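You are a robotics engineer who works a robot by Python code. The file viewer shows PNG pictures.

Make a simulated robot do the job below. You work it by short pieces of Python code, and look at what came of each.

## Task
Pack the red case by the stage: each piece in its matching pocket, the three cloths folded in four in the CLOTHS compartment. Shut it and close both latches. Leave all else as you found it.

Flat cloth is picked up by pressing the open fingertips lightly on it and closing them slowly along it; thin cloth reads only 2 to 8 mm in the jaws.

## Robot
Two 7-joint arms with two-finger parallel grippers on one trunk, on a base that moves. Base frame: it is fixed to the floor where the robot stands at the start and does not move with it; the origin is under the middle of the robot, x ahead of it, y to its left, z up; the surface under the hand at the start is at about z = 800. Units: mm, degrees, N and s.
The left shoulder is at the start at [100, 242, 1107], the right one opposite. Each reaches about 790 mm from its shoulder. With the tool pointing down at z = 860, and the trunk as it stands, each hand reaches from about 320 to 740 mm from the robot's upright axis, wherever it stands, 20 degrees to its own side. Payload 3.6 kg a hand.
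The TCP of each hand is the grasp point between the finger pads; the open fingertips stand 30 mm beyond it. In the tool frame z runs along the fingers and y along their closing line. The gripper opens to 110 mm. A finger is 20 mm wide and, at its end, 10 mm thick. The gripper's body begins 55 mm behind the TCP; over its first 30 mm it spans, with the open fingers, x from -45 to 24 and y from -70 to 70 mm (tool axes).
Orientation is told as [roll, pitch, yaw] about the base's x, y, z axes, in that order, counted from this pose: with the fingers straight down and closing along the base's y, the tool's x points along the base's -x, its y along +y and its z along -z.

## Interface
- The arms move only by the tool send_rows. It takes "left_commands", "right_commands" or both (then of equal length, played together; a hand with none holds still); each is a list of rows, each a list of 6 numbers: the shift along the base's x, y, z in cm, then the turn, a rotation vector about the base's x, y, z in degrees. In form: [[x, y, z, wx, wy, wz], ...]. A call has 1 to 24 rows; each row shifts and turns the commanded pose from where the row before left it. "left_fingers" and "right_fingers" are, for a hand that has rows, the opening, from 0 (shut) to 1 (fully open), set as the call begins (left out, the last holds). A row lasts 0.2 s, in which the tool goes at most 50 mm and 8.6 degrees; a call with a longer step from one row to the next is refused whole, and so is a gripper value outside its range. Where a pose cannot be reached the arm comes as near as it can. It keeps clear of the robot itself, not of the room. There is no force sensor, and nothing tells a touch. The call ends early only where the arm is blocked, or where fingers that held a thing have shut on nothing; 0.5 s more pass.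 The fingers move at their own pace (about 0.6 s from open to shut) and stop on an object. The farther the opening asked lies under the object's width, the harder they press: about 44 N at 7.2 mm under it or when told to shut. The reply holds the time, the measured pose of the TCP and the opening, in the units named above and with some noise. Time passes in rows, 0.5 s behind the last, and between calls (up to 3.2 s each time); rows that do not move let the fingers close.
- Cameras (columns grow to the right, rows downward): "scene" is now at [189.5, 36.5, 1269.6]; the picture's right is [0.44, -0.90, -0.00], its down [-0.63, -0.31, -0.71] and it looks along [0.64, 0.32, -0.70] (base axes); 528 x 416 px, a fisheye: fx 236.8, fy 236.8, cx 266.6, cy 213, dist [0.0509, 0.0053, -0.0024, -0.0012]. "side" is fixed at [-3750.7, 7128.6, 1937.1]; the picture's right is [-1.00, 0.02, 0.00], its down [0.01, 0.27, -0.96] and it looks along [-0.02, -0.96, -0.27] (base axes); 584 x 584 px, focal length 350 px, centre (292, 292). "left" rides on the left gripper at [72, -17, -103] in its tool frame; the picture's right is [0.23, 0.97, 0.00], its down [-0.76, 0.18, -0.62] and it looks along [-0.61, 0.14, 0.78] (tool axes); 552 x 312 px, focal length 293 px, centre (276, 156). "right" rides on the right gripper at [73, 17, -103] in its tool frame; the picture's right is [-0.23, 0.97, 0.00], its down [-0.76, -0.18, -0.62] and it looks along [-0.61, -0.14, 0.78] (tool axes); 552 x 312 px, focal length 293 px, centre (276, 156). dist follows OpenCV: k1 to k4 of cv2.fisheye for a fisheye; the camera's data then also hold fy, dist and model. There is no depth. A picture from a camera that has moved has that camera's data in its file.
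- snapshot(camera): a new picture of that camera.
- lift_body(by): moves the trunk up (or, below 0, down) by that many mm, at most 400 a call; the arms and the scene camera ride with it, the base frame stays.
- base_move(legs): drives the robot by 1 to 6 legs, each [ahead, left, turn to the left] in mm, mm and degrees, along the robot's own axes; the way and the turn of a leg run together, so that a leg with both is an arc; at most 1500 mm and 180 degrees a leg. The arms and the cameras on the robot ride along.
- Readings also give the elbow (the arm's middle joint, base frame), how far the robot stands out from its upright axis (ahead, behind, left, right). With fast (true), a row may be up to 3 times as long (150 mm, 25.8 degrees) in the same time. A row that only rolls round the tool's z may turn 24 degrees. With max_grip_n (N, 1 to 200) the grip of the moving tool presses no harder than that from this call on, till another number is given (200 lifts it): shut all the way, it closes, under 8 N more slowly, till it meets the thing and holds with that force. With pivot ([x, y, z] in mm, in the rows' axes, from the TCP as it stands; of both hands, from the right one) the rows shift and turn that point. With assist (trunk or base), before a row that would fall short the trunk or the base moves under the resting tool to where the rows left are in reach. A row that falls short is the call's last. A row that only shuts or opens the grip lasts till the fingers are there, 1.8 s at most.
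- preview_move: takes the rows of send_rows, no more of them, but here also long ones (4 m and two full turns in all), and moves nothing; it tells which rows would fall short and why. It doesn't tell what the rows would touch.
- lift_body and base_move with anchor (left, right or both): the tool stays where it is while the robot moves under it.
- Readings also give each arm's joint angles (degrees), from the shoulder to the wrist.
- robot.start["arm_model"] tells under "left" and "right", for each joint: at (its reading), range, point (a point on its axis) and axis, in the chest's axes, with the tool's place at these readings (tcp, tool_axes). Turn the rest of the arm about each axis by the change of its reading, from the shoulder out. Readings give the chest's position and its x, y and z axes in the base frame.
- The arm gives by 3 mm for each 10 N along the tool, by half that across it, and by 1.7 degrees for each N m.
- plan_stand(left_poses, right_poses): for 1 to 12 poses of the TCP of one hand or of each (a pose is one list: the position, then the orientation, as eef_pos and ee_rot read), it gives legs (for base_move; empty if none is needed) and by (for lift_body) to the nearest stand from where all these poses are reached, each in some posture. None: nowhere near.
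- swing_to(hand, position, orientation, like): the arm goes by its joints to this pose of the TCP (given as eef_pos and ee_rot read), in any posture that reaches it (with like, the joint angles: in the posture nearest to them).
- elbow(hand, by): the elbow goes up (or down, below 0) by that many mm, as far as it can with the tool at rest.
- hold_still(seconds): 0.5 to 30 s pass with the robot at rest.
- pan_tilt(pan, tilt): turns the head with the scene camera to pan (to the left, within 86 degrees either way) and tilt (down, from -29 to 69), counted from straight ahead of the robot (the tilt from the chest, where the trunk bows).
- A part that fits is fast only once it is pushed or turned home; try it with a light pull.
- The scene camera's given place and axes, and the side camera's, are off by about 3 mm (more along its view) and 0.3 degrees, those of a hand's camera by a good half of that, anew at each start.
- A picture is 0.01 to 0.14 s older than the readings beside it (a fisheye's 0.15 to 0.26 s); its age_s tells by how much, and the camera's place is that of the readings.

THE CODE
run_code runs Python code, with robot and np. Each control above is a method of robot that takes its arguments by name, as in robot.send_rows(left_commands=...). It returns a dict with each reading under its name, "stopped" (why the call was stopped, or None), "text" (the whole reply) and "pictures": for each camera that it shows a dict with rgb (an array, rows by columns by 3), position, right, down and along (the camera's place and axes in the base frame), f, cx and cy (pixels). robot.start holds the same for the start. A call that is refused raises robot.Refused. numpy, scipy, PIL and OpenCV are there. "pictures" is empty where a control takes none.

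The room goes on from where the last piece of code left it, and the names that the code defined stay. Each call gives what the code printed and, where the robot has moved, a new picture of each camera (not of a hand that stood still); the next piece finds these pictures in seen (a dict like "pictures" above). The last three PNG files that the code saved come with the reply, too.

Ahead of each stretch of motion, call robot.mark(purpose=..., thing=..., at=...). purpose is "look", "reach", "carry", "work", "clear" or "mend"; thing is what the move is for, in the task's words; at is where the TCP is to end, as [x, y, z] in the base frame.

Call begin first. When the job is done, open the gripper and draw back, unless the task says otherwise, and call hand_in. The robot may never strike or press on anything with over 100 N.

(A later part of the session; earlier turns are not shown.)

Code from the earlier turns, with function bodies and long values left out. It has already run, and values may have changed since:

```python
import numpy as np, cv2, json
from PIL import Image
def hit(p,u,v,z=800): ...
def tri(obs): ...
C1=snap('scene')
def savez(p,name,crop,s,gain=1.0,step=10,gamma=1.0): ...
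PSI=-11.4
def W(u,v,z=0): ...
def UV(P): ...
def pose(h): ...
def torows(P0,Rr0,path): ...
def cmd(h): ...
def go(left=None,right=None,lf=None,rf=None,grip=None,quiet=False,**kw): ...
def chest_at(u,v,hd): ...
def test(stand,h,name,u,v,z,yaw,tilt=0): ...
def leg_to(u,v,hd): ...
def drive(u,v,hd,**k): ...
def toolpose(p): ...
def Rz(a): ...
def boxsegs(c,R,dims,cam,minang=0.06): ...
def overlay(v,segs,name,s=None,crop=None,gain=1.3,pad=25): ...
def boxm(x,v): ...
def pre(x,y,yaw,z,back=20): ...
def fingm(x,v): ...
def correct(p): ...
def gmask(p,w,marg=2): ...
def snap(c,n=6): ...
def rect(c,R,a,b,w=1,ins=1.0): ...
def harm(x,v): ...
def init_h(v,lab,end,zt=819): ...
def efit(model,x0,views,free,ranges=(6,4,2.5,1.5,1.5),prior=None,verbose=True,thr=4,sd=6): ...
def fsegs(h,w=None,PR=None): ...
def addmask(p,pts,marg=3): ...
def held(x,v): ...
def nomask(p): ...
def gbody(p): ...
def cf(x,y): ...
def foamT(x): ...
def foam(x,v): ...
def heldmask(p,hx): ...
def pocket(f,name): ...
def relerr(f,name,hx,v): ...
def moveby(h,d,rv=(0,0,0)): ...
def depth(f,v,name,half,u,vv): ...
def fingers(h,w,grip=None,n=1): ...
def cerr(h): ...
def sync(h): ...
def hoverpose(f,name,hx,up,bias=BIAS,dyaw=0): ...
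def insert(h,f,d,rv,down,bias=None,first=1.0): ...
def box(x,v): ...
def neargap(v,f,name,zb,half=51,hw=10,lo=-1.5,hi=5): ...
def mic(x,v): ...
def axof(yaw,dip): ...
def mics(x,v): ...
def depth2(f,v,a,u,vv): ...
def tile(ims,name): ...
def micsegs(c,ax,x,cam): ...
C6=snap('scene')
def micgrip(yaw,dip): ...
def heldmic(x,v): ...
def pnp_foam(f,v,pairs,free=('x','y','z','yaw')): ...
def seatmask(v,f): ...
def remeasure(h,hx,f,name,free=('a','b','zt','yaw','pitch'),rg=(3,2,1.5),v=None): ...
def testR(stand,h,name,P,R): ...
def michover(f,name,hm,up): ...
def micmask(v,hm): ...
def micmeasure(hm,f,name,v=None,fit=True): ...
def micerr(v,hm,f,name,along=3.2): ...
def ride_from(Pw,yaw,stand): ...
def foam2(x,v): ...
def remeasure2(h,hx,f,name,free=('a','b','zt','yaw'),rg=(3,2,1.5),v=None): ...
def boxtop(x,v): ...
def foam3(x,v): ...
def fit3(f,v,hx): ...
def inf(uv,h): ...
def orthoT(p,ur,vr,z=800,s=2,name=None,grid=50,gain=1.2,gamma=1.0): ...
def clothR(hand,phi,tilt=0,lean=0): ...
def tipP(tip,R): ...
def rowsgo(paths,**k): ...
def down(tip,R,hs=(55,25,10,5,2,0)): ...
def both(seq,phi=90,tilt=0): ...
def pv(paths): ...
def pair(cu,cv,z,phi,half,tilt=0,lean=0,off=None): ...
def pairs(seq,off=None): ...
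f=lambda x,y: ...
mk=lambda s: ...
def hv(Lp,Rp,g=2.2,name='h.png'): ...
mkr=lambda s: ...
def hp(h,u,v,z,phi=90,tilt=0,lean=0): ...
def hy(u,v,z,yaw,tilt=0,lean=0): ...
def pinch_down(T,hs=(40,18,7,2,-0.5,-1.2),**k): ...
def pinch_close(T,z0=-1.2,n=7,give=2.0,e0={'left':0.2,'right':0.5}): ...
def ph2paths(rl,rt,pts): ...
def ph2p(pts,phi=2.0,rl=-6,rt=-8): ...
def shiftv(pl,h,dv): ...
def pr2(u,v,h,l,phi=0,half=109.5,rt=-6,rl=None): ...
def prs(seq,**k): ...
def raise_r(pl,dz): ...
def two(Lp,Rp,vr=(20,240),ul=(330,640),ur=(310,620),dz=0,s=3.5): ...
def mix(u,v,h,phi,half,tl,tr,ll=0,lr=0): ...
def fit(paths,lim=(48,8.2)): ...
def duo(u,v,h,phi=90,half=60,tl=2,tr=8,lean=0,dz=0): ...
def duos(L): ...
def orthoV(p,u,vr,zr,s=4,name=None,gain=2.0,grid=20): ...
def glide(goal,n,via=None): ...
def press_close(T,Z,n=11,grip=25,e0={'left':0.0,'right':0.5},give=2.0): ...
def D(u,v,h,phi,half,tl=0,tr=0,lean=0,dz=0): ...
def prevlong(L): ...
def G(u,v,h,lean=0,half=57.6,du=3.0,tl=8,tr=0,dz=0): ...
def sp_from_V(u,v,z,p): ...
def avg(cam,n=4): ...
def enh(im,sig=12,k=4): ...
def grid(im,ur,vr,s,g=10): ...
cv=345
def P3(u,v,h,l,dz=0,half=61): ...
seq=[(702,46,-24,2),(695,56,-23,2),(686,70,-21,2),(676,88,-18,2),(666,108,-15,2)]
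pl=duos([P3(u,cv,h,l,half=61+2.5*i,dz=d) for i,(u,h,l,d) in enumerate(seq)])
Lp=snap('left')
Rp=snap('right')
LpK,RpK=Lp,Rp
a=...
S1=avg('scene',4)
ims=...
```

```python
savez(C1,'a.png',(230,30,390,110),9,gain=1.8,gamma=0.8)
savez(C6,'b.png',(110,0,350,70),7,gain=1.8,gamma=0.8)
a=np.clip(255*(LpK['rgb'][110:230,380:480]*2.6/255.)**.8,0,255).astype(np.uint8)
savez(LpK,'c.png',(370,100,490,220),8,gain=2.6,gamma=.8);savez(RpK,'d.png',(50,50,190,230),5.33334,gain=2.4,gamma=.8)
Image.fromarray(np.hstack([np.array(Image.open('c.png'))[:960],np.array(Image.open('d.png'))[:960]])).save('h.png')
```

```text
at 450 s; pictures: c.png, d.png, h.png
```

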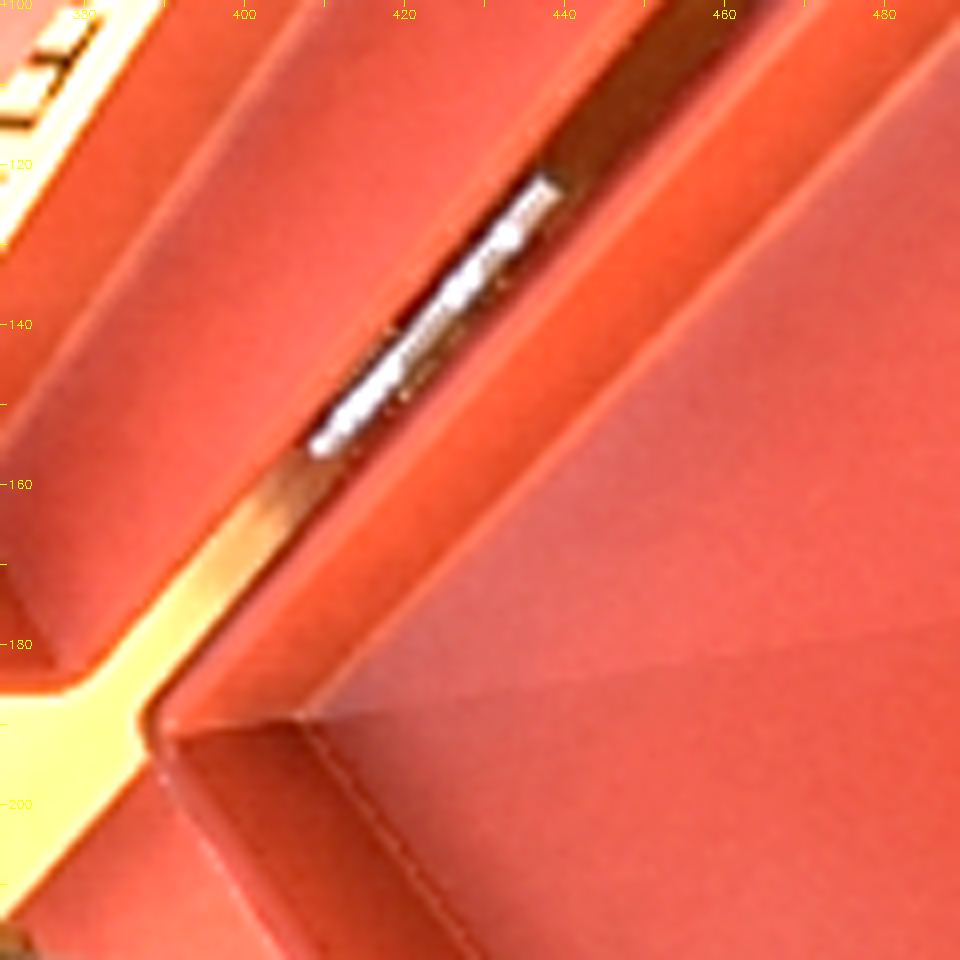

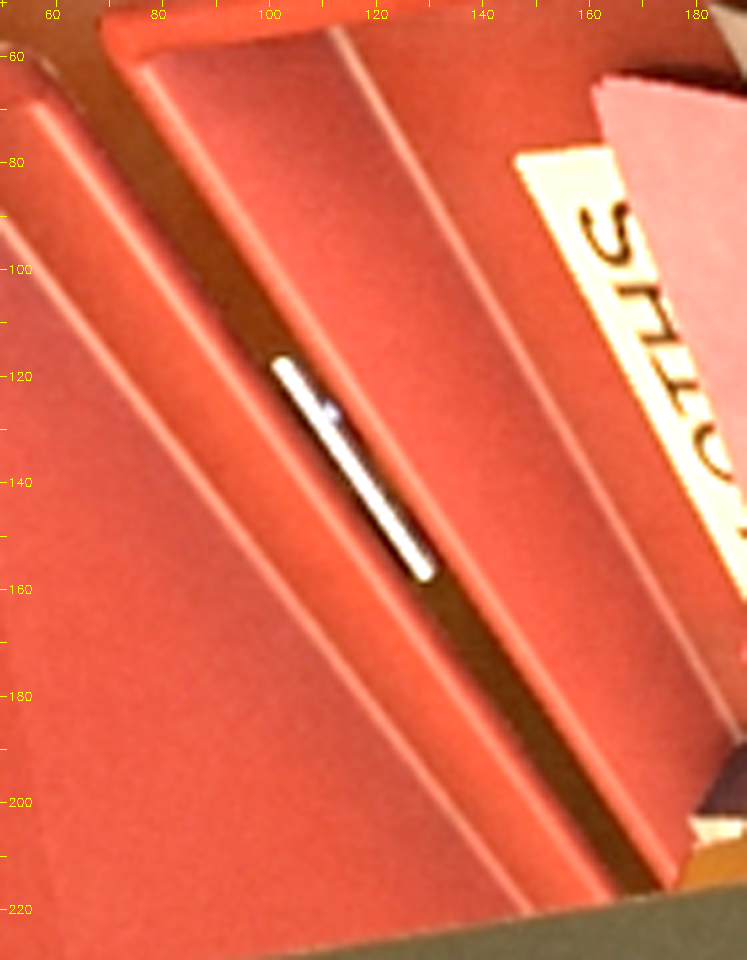

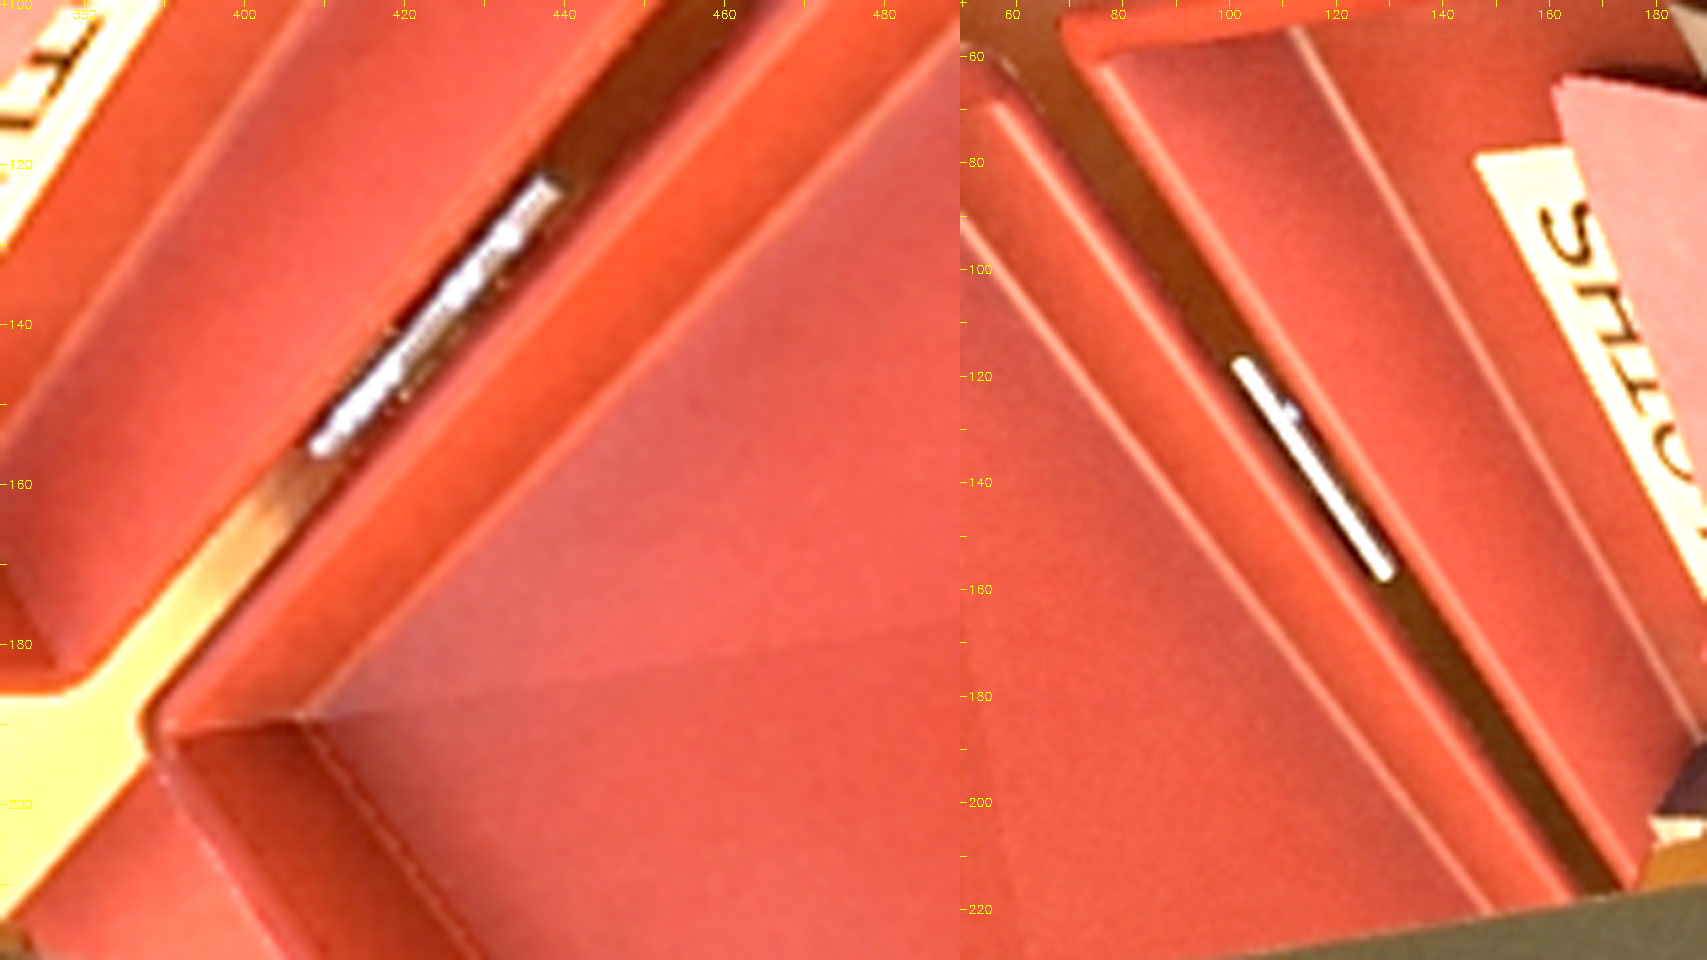

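View a.png

```text
The path a.png is not an absolute path, it should start with `/`. Maybe you meant /a.png?
```

```python
for nm,a,b in (('pin left end',(439,123),(129.5,158)),('pin right end',(409.8,156),(102.5,117))):
    P,e=tri([(LpK,*a),(RpK,*b)]);print(nm,UV(P).round(1),np.round(e,1).tolist())
savez(C1,'a.png',(230,30,390,110),9,gain=1.8,gamma=0.8)
savez(C6,'b.png',(110,0,350,70),7,gain=1.8,gamma=0.8)
```

```text
pin left end [867.4 354.5 852.3] [[0.1, 0.1], [0.1, -0.1]]
pin right end [866.  303.7 851.8] [[0.1, 0.1], [0.2, -0.1]]
at 450 s; pictures: a.png, b.png
```

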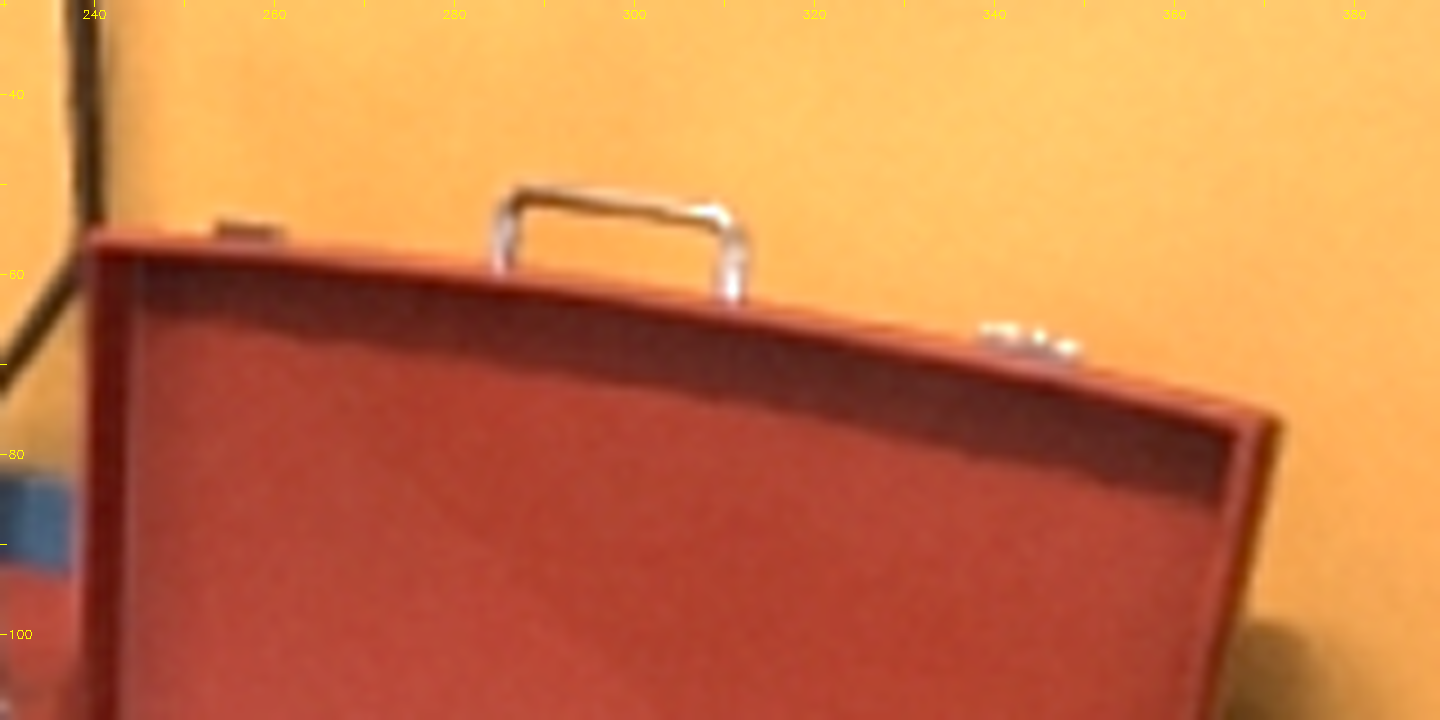

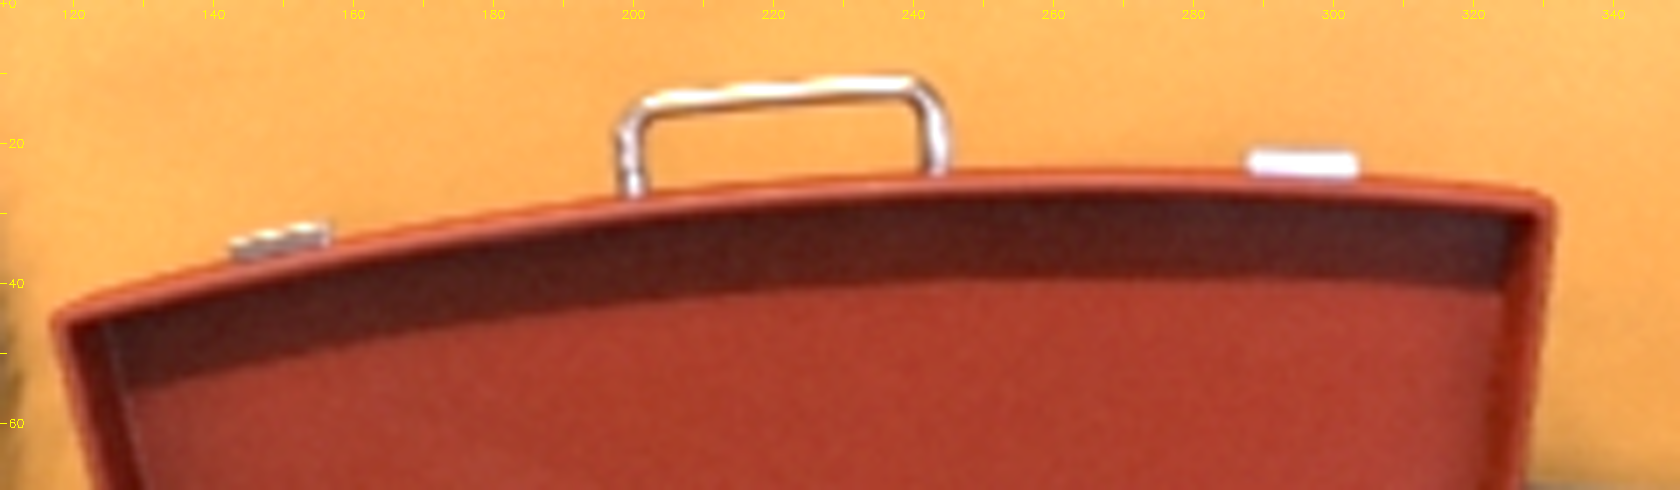

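```python
def s1(x,y): return (x/7-0.5,y/7+20-0.5)
def c1(x,y): return (x/9+230-0.5,y/9+30-0.5)
def c6(x,y): return (x/7+110-0.5,y/7-0.5)
pts={'handle right corner':((520,240),(728,222),(925,92)),'handle left corner':((252,368),(515,200),(636,112)),
'handle right foot':((556,312),(732,305),(937,172)),'handle left foot':((280,452),(505,272),(634,196)),
'lid right corner':((1172,112),(1262,418),(1545,203)),'keeper right':((907,165),(1028,340),(1302,162))}
for nm,(a,b,c) in pts.items():
    P,e=tri([(S1,*s1(*a)),(C1,*c1(*b)),(C6,*c6(*c))]);print(nm,UV(P).round(1),np.round(e,1).tolist())
P,e=tri([(C1,*c1(250,231)),(C6,*c6(281,240))]);print('keeper left',UV(P).round(1),e)
P,e=tri([(C1,*c1(88,234)),(C6,*c6(57,315))]);print('lid left corner',UV(P).round(1),e)
P,e=tri([(S1,*s1(1162,940)),(LpK,424.4,139.5),(RpK,116,137.5)]);print('pin mid',UV(P).round(1),e)
print(UV(hit(S1,*s1(1162,940),852)))
```

```text
handle right corner [ 912.7  463.6 1170. ] [[-2.4, -0.3], [0.5, 0.8], [1.3, 0.0]]
handle left corner [ 914.8  555.7 1169.6] [[-1.9, 0.2], [0.5, 0.3], [0.9, 0.3]]
handle right foot [ 915.8  461.3 1141.8] [[-1.7, 0.4], [0.5, 0.0], [1.0, 0.3]]
handle left foot [ 915.6  559.9 1141.1] [[-1.8, 0.2], [0.5, 0.2], [0.9, 0.4]]
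lid right corner [ 908.   261.1 1140.8] [[-1.5, -0.2], [0.1, 0.7], [0.9, -0.1]]
keeper right [ 907.1  344.4 1148.6] [[-1.7, -0.2], [0.2, 0.7], [1.0, -0.1]]
keeper left [ 902.8  677.8 1148.9] [array([0.1, 0.1]), array([-0.1, -0.1])]
lid left corner [ 890.2  756.8 1144. ] [array([0.1, 0.2]), array([-0.2, -0.3])]
pin mid [868.6 333.7 851.4] [array([ 2.7, -0.6]), array([ 3. , -2.4]), array([2.3, 4.3])]
[869.99466247 341.22418961 852.        ]
at 450 s; pictures: none, as the robot has not moved
```

```python
HG=np.array([868.,851.]);B0=np.array([914.,510.,1173.])
def barpose(u,v,z,pitch,d=20,up=0):
    """left hand, fingers pitched down by pitch, bar d behind the fingertips"""
    a=np.radians(pitch);ax=np.array([np.cos(a),-np.sin(a)]);n=np.array([np.sin(a),np.cos(a)])
    t=np.array([u,z])+d*ax+up*n
    return hp('left',t[0],v,t[1],90,0,-(90-pitch))
def arc(th,r,v,pitch,H=HG,d=20): 
    return barpose(H[0]-r*np.cos(np.radians(th)),v,H[1]+r*np.sin(np.radians(th)),pitch,d)
r0=np.hypot(*(B0[[0,2]]-HG));th0=np.degrees(np.arctan2(B0[2]-HG[1],HG[0]-B0[0]));print(r0,th0)
def pitch_of(th): return np.interp(th,[2,25,50,75,th0],[80,66,50,35,25])
L=[barpose(*B0,25,d=-70),barpose(*B0,25)]+[arc(t,r0,510,pitch_of(t)) for t in (90,80,70,60,50,40,30,20,10,2)]
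Rr=[hp('right',505,215,905,90,5,-22)]*len(L)
r=robot.preview_move(left_commands=torows(*cmd('left'),L),right_commands=torows(*cmd('right'),Rr));print(r['text'])
savez(snap('side'),'s.png',(0,180,260,340),6,gain=1.5,gamma=.8)
```

```text
325.2691193458119 98.13010235415598
right hand would fall short: row 1, 2, 3, 4, 5, 6, 7, 8, 9, 10, 11, 12 (row 1: joint 4 at its end (1 is at the shoulder); short by 41.0 mm and 2.0 degrees; the last pose is in reach with the trunk moved by 100.0 mm; with assist the robot looks for a place from which the rows are in reach)
at 450 s; pictures: scene, side, s.png
```

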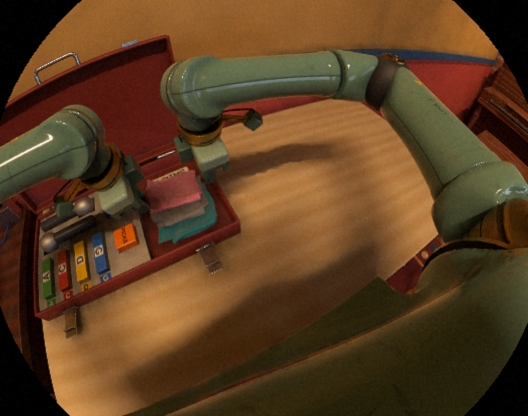

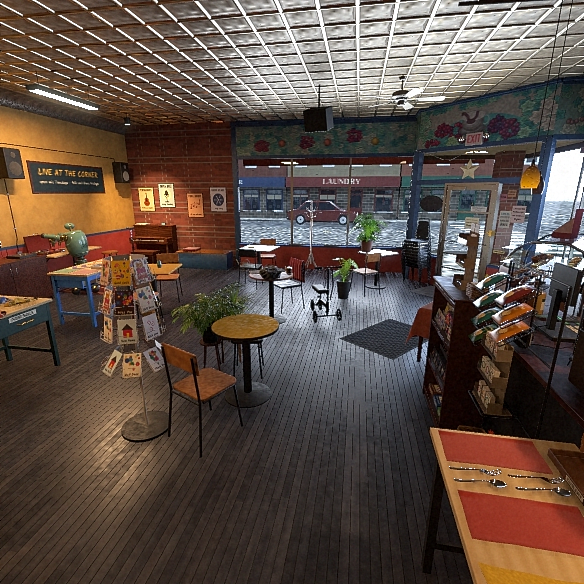

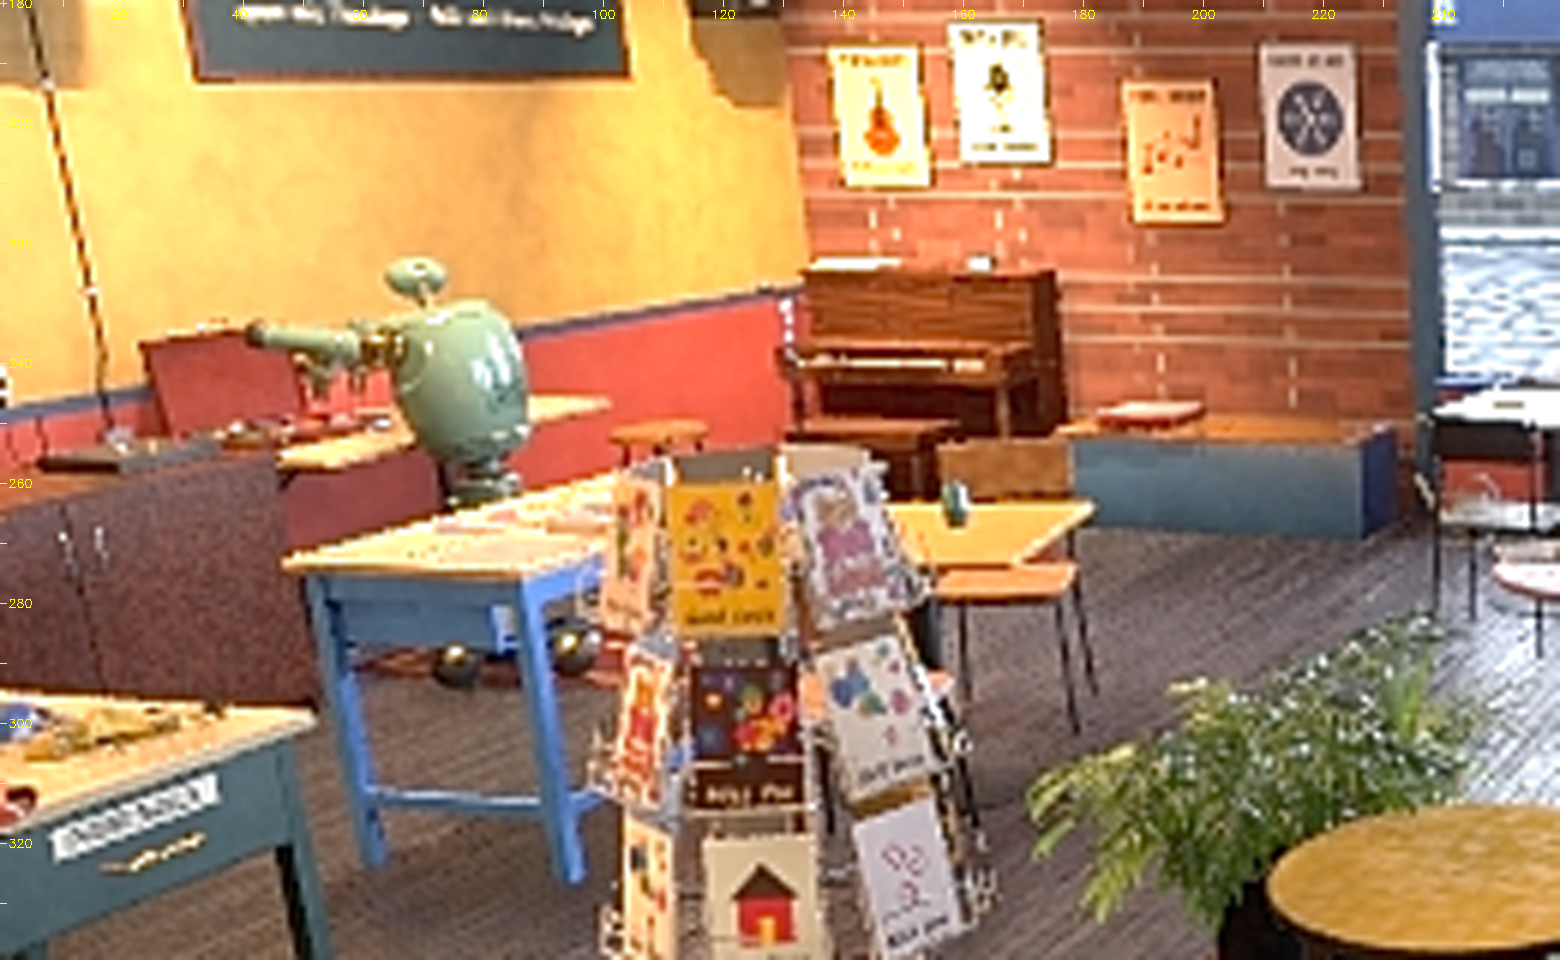

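```python
Sd=snap('side')
for nm,(x,y,z) in {'blue leg':(62,324,0),'blue leg2':(95,326,0),'chair':(179,301,0),'chair2':(160,303,0),'chair3':(182,295,0),'cafe table':(181,264,740),'robot wheel':(76,293,0),'robot wheel2':(95,290,0),'blue far corner':(102,259,780)}.items():
    print(nm,UV(hit(Sd,x,y,z)).round(0))
for P in [(520,205,905,0,0),(535,190,905,0,-5),(520,195,910,0,3)]:
    Rr=[hp('right',P[0],P[1],P[2],90,P[3],P[4])]*len(L)
    print(P,robot.preview_move(left_commands=torows(*cmd('left'),L),right_commands=torows(*cmd('right'),Rr))['text'][:200])
```

```text
blue leg [-705. 1890.    0.]
blue leg2 [-1266.  1875.    -0.]
chair [-1903.   458.     0.]
chair2 [-1619.   635.    -0.]
chair3 [-1768.    73.     0.]
cafe table [-2091.   613.   740.]
robot wheel [410. 316.   0.]
robot wheel2 [194.  45.   0.]
blue far corner [-540.  617.  780.]
(520, 205, 905, 0, 0) every row is in reach
(535, 190, 905, 0, -5) every row is in reach
(520, 195, 910, 0, 3) every row is in reach
at 450 s; pictures: scene, side
```

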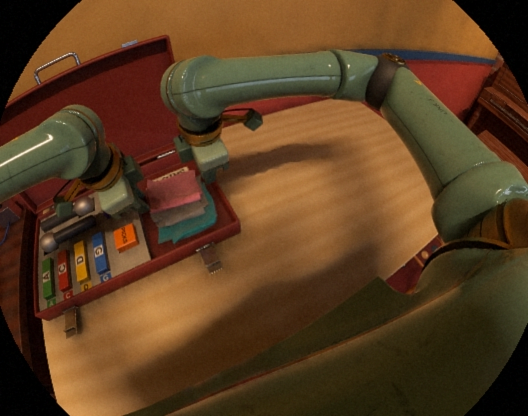

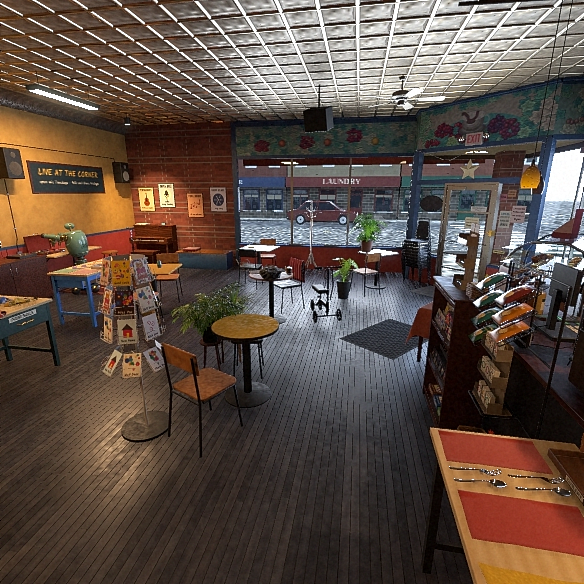

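```python
robot.mark(purpose='reach',thing="red case's lid (handle)",at=W(835,510,1210).tolist())
pl=glide({'left':barpose(*B0,25,d=-55,up=2),'right':hp('right',520,205,905,90,0,0)},13,via={'left':tuple(W(-55,10,45)),'right':tuple(W(0,0,15))})
print([UV(p+30*R[:,2]).round(0).tolist() for p,R in pl['left']])
if pv(pl):
    rowsgo(pl,left_fingers=26/110,right_fingers=0)
    La=snap('left')
    Image.fromarray(cv2.resize(np.clip(255*(La['rgb']*1.6/255.)**.8,0,255).astype(np.uint8),None,fx=3,fy=3,interpolation=cv2.INTER_CUBIC)).save('h.png')
```

```text
[[664.0, 422.0, 934.0], [665.0, 430.0, 960.0], [669.0, 439.0, 990.0], [676.0, 449.0, 1022.0], [687.0, 459.0, 1054.0], [702.0, 468.0, 1084.0], [722.0, 477.0, 1111.0], [745.0, 486.0, 1135.0], [770.0, 493.0, 1155.0], [797.0, 499.0, 1172.0], [823.0, 504.0, 1184.0], [846.0, 507.0, 1192.0], [865.0, 510.0, 1198.0]]
every row is in reach
left [ 837.5  508.9 1210.9] err [-0.5 -1.   0.2] w 26.4 q [129, 28, -93, 89, 78, -82, 1] 454.0
right [519.5 203.7 935.5] err [-0.8 -1.2  0.5] w 0.0 q [107, 49, -90, 136, 128, -109, 32] 454.0
at 454 s; pictures: scene, right, left, side, h.png
```

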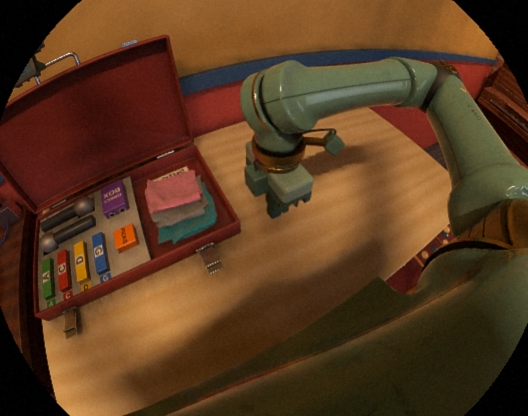

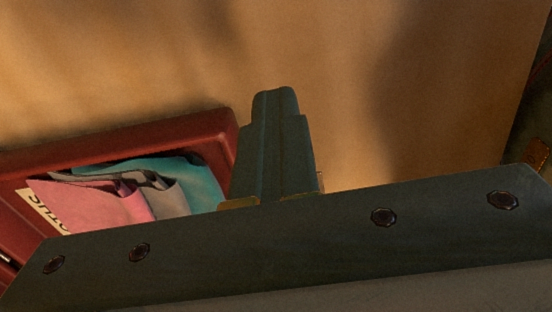

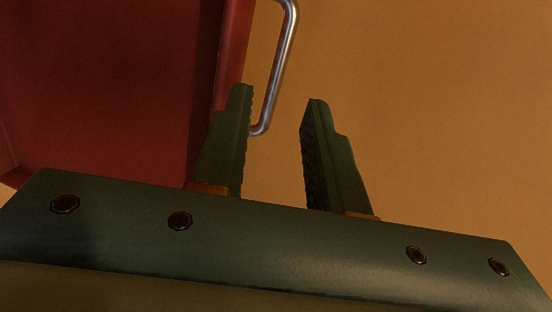

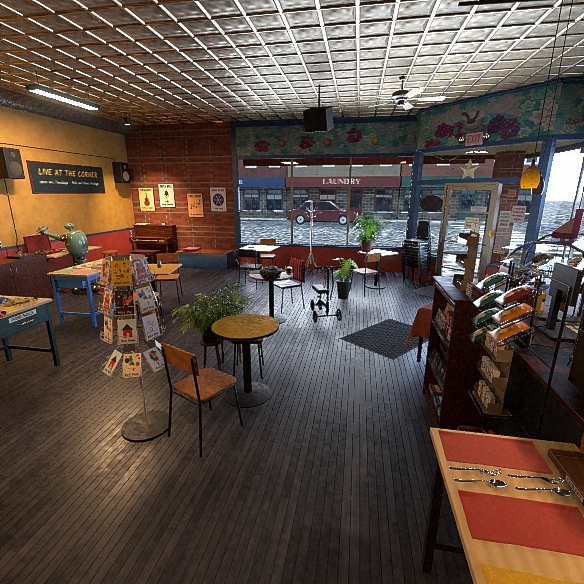

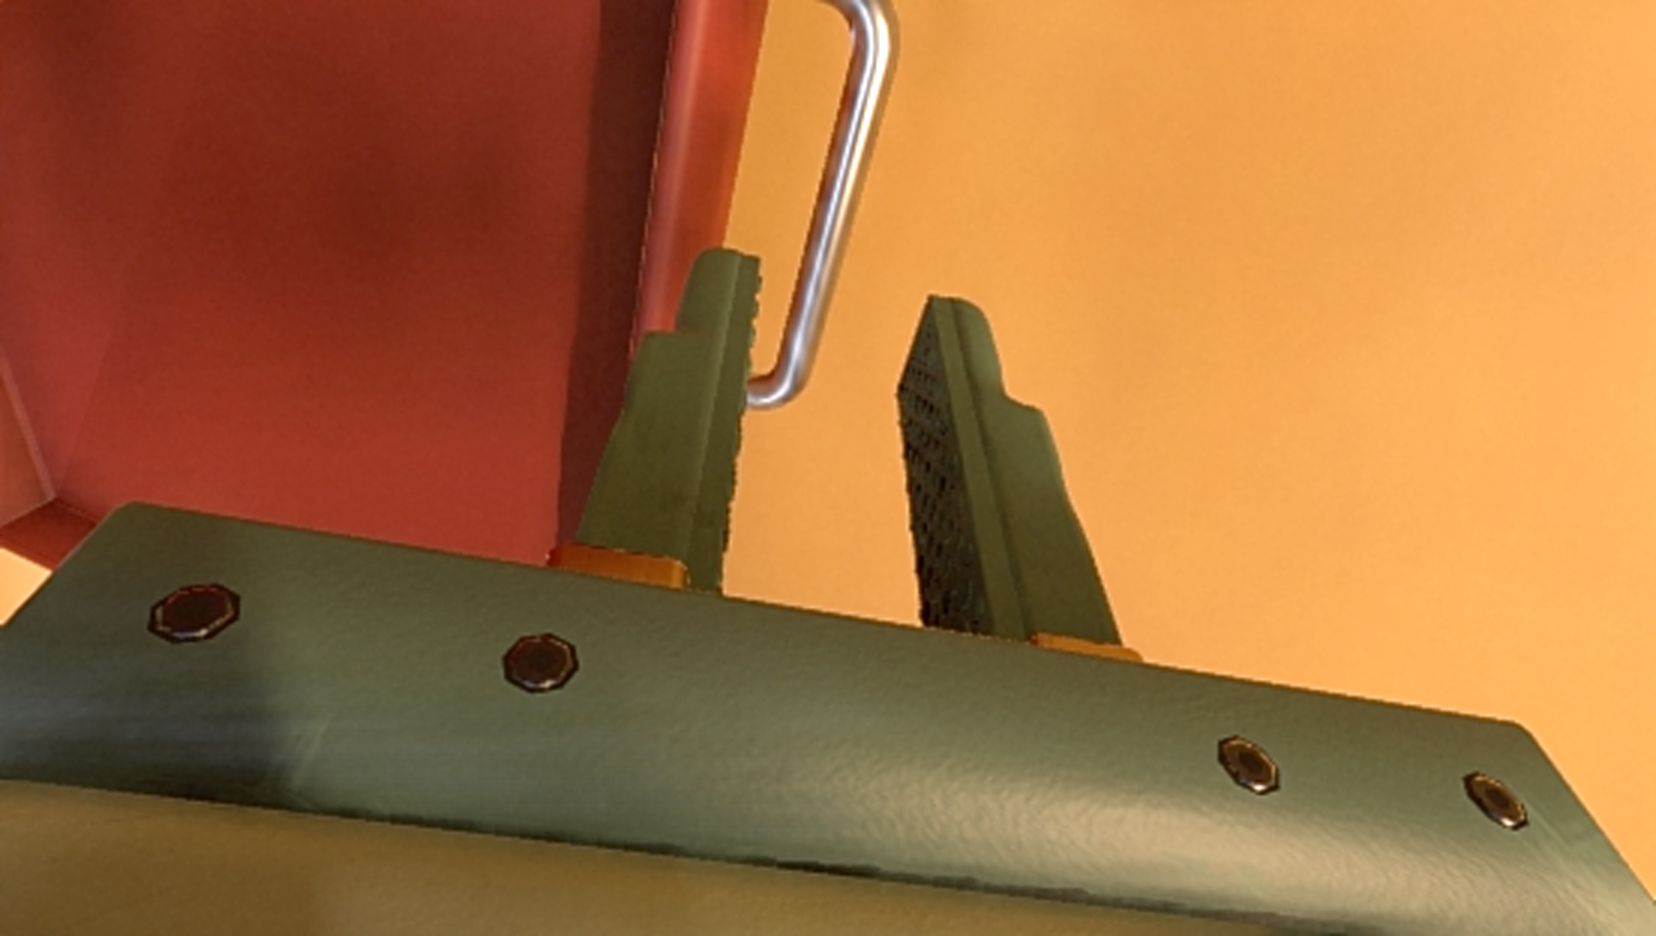

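```python
def l3(x,y): return (x/3-0.5,y/3-0.5)
for nm,a,b,c in (('right',(785,388),(520,240),(925,92)),('left',(870,14),(252,368),(636,112))):
    P,e=tri([(La,*l3(*a)),(S1,*s1(*b))]);print(nm,UV(P).round(1),np.round(e,1).tolist())
    P,e=tri([(La,*l3(*a)),(C6,*c6(*c))]);print(nm,UV(P).round(1),np.round(e,1).tolist())
C=UV(La['position']);print(C)
def rayT(p,x,y):
    P=UV(hit(p,x,y,1100.));d=P-UV(p['position']);return d/np.linalg.norm(d)
for u in (902,906,910,914):
    out=[]
    for a in ((785,388),(870,14),(800,345),(868,70)):
        d=rayT(La,*l3(*a));out.append((C+d*(u-C[0])/d[0]).round(1))
    print(u,out,'width',out[1][1]-out[0][1])
# bar thickness
print(38/3/293*np.dot(np.array([912,510,1173])-C,Rz(-PSI)@np.array(La['along'])))
```

```text
right [ 915.8  458.5 1171.3] [[-5.1, -3.0], [-0.2, -2.1]]
right [ 906.6  465.2 1175.1] [[-4.7, -3.2], [0.5, -1.8]]
left [ 911.7  548.8 1172.1] [[-5.7, -4.7], [-0.0, -1.9]]
left [ 898.1  552.5 1177. ] [[-5.9, -7.3], [1.0, -1.9]]
[ 737.49987122  581.60640476 1239.95262742]
902 [array([ 902. ,  467.6, 1180.9]), array([ 902. ,  549.4, 1179.7]), array([ 902. ,  480.1, 1181.9]), array([ 902. ,  540.4, 1181.9])] width 81.79999999999995
906 [array([ 906. ,  464.8, 1179.4]), array([ 906. ,  548.7, 1178.2]), array([ 906. ,  477.6, 1180.5]), array([ 906. ,  539.4, 1180.5])] width 83.90000000000003
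910 [array([ 910.,  462., 1178.]), array([ 910. ,  547.9, 1176.8]), array([ 910. ,  475.1, 1179.1]), array([ 910. ,  538.4, 1179.1])] width 85.89999999999998
914 [array([ 914. ,  459.3, 1176.6]), array([ 914. ,  547.1, 1175.3]), array([ 914. ,  472.7, 1177.7]), array([ 914. ,  537.4, 1177.7])] width 87.80000000000001
8.261665031585487
at 454 s; pictures: none, as the robot has not moved
```

```python
B=np.array([909.,506.,1179.4])
pl=glide({'left':barpose(*B,25,d=8,up=1.5)},4,via={'left':(0,0,1)})
if pv(pl):
    rowsgo(pl)
    Lb=snap('left')
    Image.fromarray(cv2.resize(np.clip(255*(Lb['rgb']*1.6/255.)**.8,0,255).astype(np.uint8),None,fx=3,fy=3,interpolation=cv2.INTER_CUBIC)).save('h.png')
```

```text
every row is in reach
left [ 889.2  504.9 1190.2] err [-0.7 -1.   0.1] w 26.4 q [124, 23, -92, 75, 73, -74, -7] 455.2
at 455 s; pictures: scene, left, side, h.png
```

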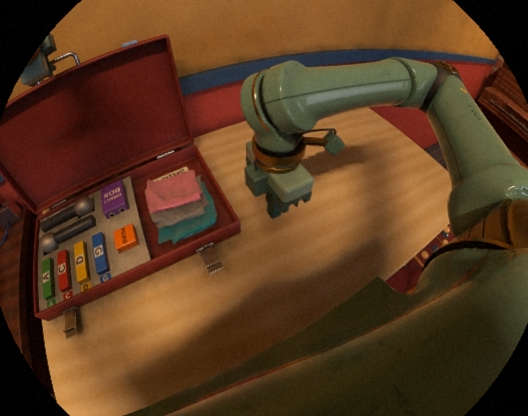

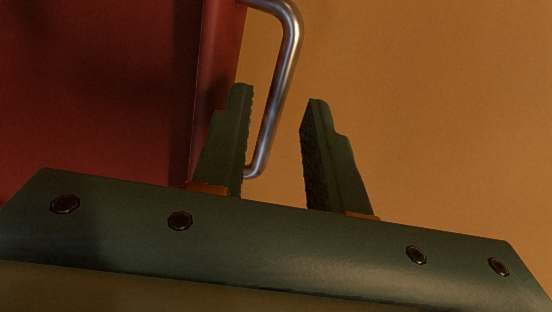

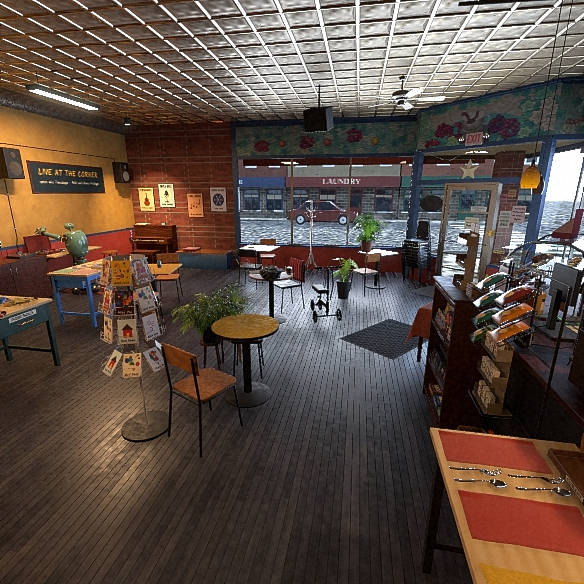

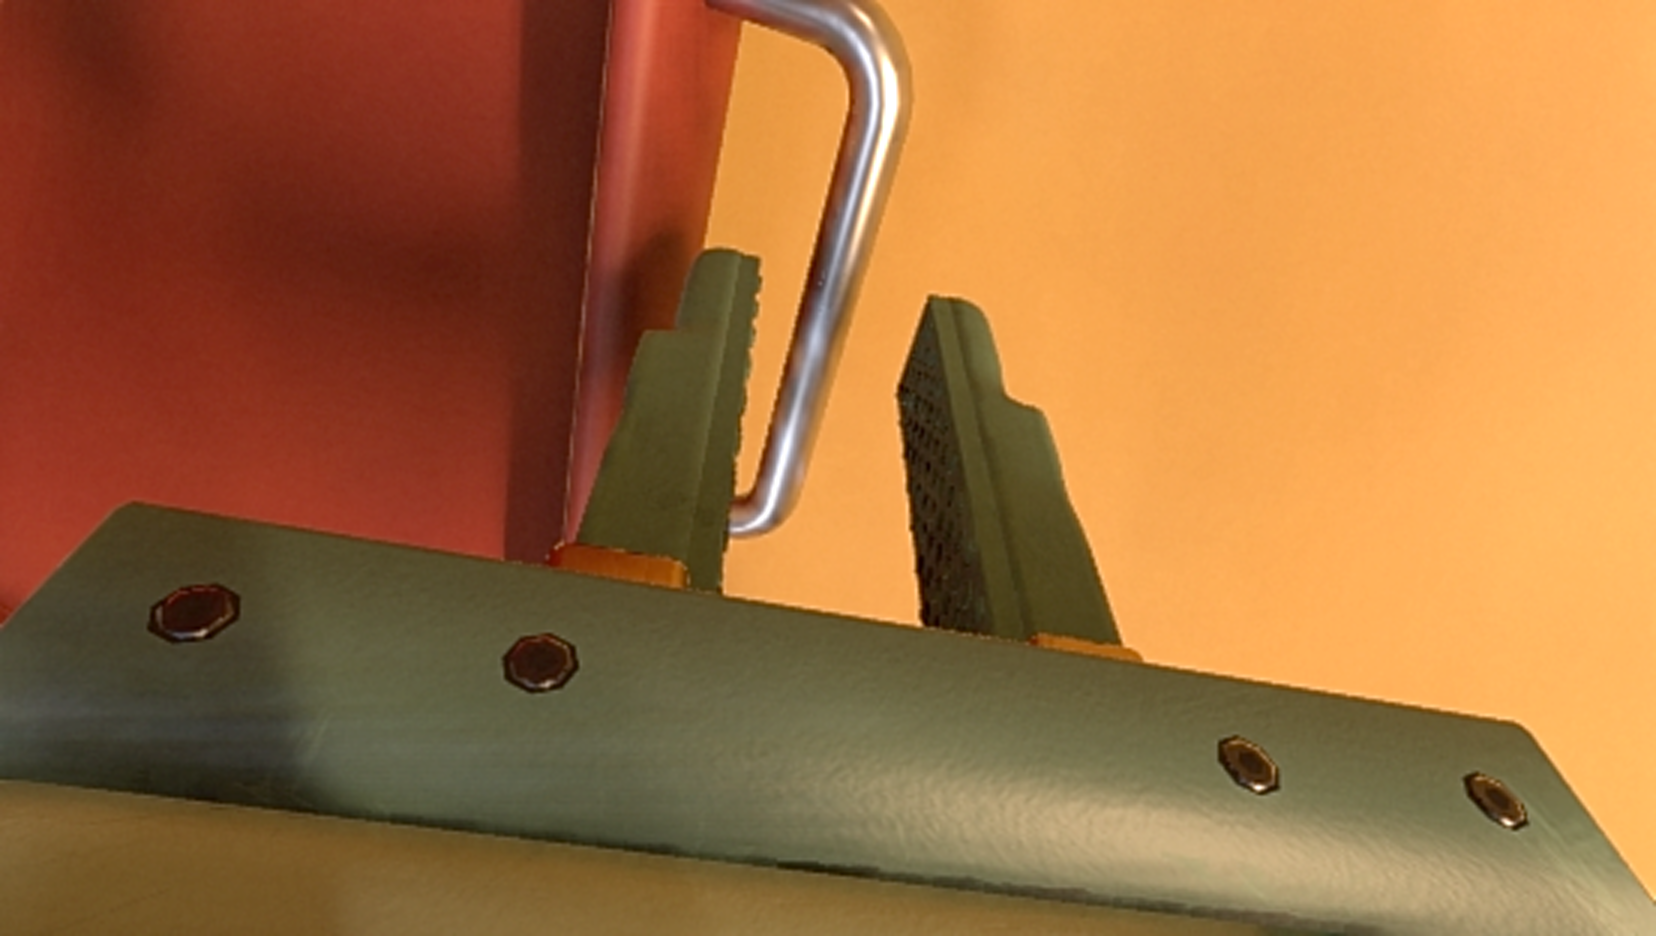

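```python
for nm,a,b in (('right corner',(785,388),(764,515)),('right post outer',(768,409),(745,538)),('right post inner',(768,376),(745,496)),('left inner corner',(846,22),(838,62))):
    P,e=tri([(La,*l3(*a)),(Lb,*l3(*b))]);print(nm,UV(P).round(1),np.round(e,1).tolist())
Cb=UV(Lb['position']);al=Rz(-PSI)@np.array(Lb['along'])
for u in (905,909,913,917):
    out=[]
    for a in ((778,470),(872,130)):
        d=rayT(Lb,*l3(*a));out.append((Cb+d*(u-Cb[0])/d[0]).round(1))
    d=rayT(Lb,*l3(830,290));Pm=Cb+d*(u-Cb[0])/d[0]
    print(u,out,'dia',round(49/3/293*np.dot(Pm-Cb,al),2))
```

```text
right corner [ 921.1  454.3 1174.2] [[0.2, 0.1], [-0.2, -0.1]]
right post outer [ 920.4  446.3 1171.3] [[0.4, 0.1], [-0.5, -0.2]]
right post inner [ 926.   452.2 1167. ] [[0.4, 0.1], [-0.4, -0.2]]
left inner corner [ 977.5  530.2 1145.9] [[-0.3, 0.8], [0.4, -1.0]]
905 [array([ 905. ,  480.6, 1180.3]), array([ 905. ,  541.6, 1181.1])] dia 7.43
909 [array([ 909. ,  477.3, 1178.9]), array([ 909. ,  540.3, 1179.8])] dia 7.69
913 [array([ 913. ,  473.9, 1177.6]), array([ 913. ,  539.1, 1178.5])] dia 7.95
917 [array([ 917. ,  470.6, 1176.2]), array([ 917. ,  537.8, 1177.1])] dia 8.2
at 455 s; pictures: none, as the robot has not moved
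```

```python
B=np.array([915.,505.,1177.4])
pl={'left':[barpose(*B,25,d=d,up=w) for d,w in ((8,1.0),(15,0.4),(19,0))]}
pl=fit(pl)
if pv(pl):
    rowsgo(pl,left_fingers=20/110)
    rowsgo({'left':[pl['left'][-1]]*3},left_fingers=0,max_grip_n=22)
    Lc=snap('left')
    Image.fromarray(cv2.resize(np.clip(255*(Lc['rgb']*1.6/255.)**.8,0,255).astype(np.uint8),None,fx=3,fy=3,interpolation=cv2.INTER_CUBIC)).save('h.png')
```

```text
every row is in reach
left [ 905.2  503.5 1182. ] err [-0.1 -1.6 -0. ] w 20.2 q [122, 21, -92, 71, 71, -72, -10] 456.1
left [ 904.9  503.4 1181.4] err [-0.5 -1.6 -0.6] w 9.9 q [122, 21, -92, 71, 71, -72, -10] 457.3
at 457 s; pictures: scene, left, side, h.png
```

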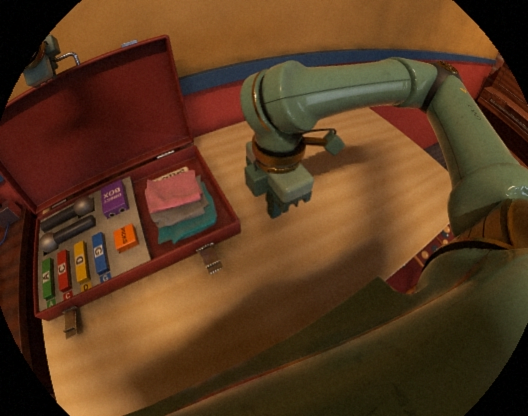

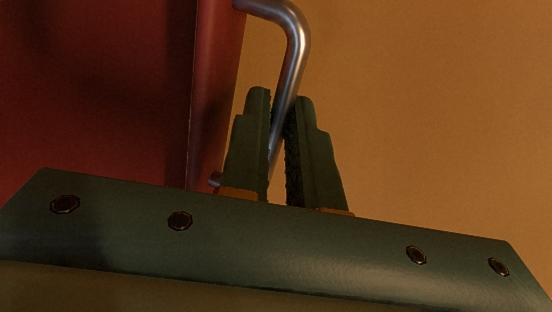

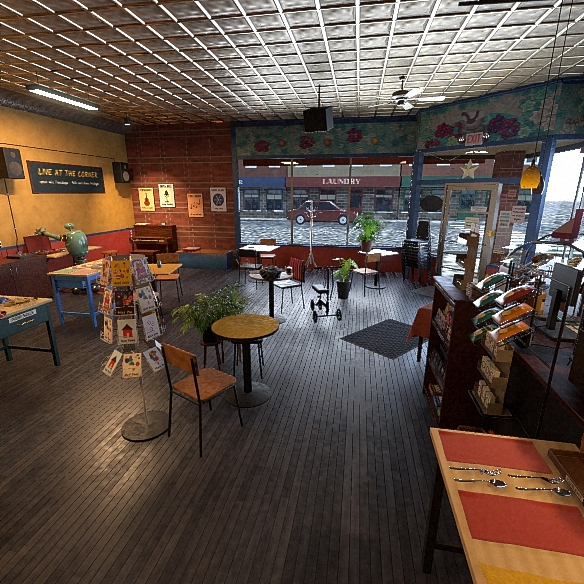

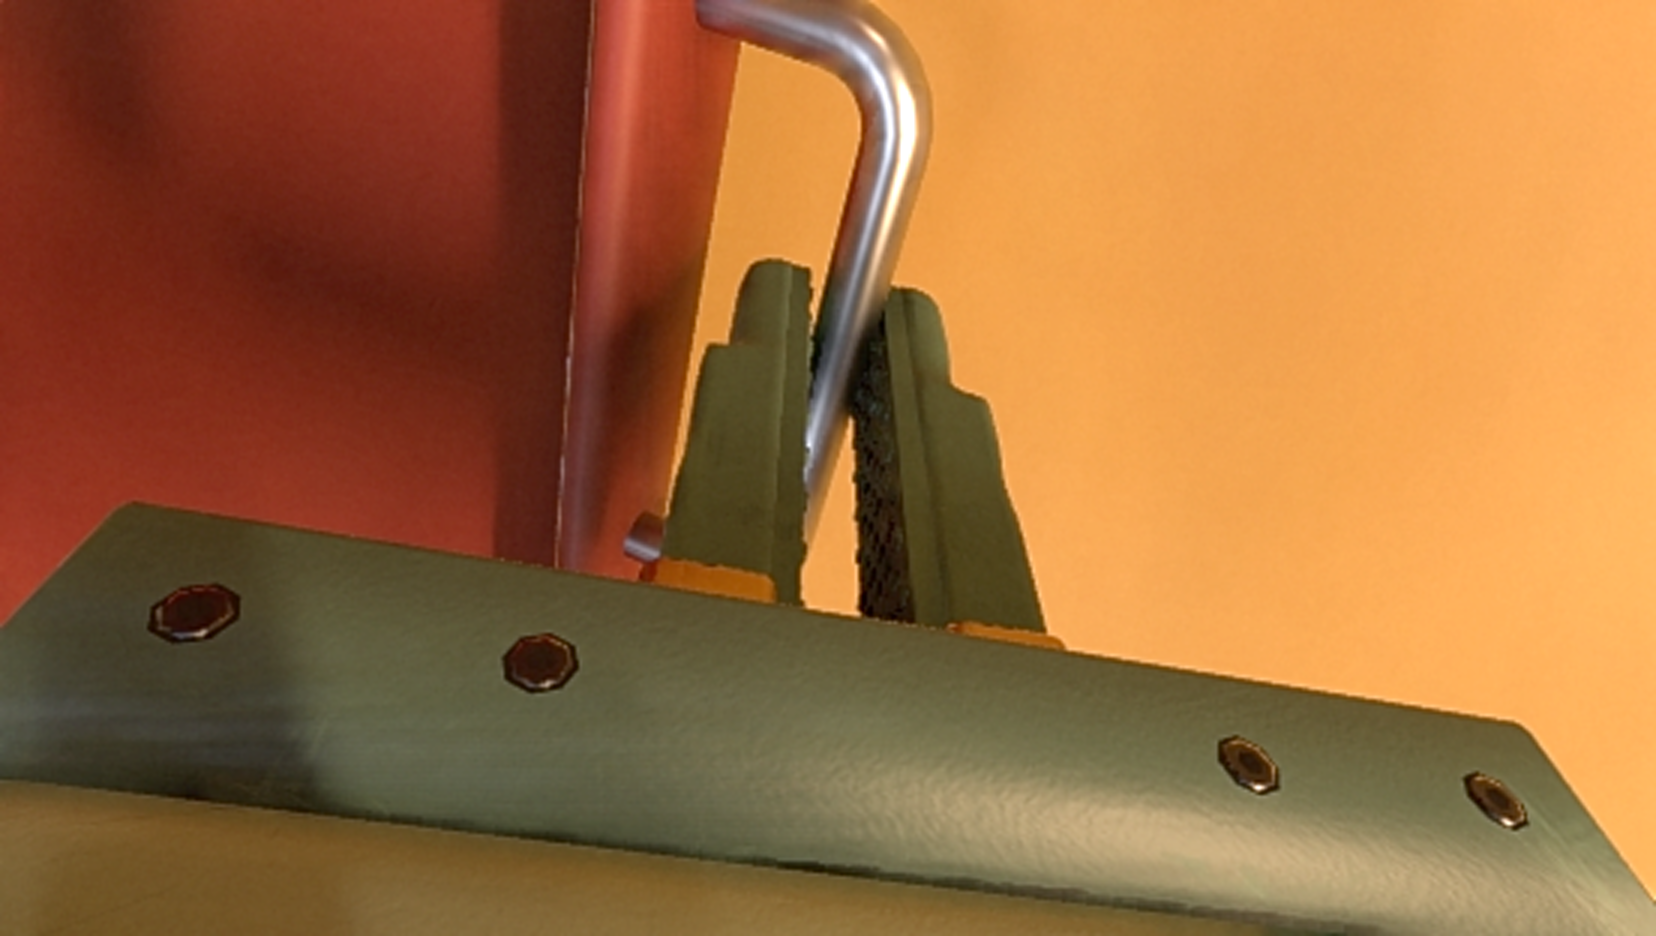

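```python
def intool(p,h,x,y,axis,val):
    P,R=pose(h);o=R.T@(np.array(p['position'])-P)
    d=np.array(p['along'])+np.array(p['right'])*(x-p['cx'])/p['f']+np.array(p['down'])*(y-p['cy'])/p['f'];d=R.T@d
    return (o+d*(val-o[axis])/d[axis]).round(1)
for nm,a,ax,v in (('upper tip near corner',(890,287),0,10),('lower tip near corner',(810,266),0,10),('bar crosses near edge',(885,312),0,10),('bar crosses far edge',(850,402),0,-10),('bar centre',(880,170),1,0),('bar centre',(858,270),1,0),('bar centre',(835,370),1,0)):
    print(nm,intool(Lc,'left',*l3(*a),ax,v))
for nm,a,b in (('left inner corner',(838,62),(853,85)),):
    P,e=tri([(Lb,*l3(*a)),(Lc,*l3(*b))]);print(nm,UV(P).round(1),np.round(e,1).tolist())
savez(Lc,'h.png',(230,60,340,190),9,gain=2.2,gamma=.7)
```

```text
upper tip near corner [10.   9.  28.1]
lower tip near corner [10.  -4.5 29.5]
bar crosses near edge [10.   7.6 19.1]
bar crosses far edge [-10.    7.1  22.7]
bar centre [33.9  0.  11.6]
bar centre [21.7 -0.   6.8]
bar centre [8.1 0.  2.5]
left inner corner [1071.9  504.5 1110.8] [[1.4, 1.8], [-1.5, -1.9]]
at 457 s; pictures: h.png
```

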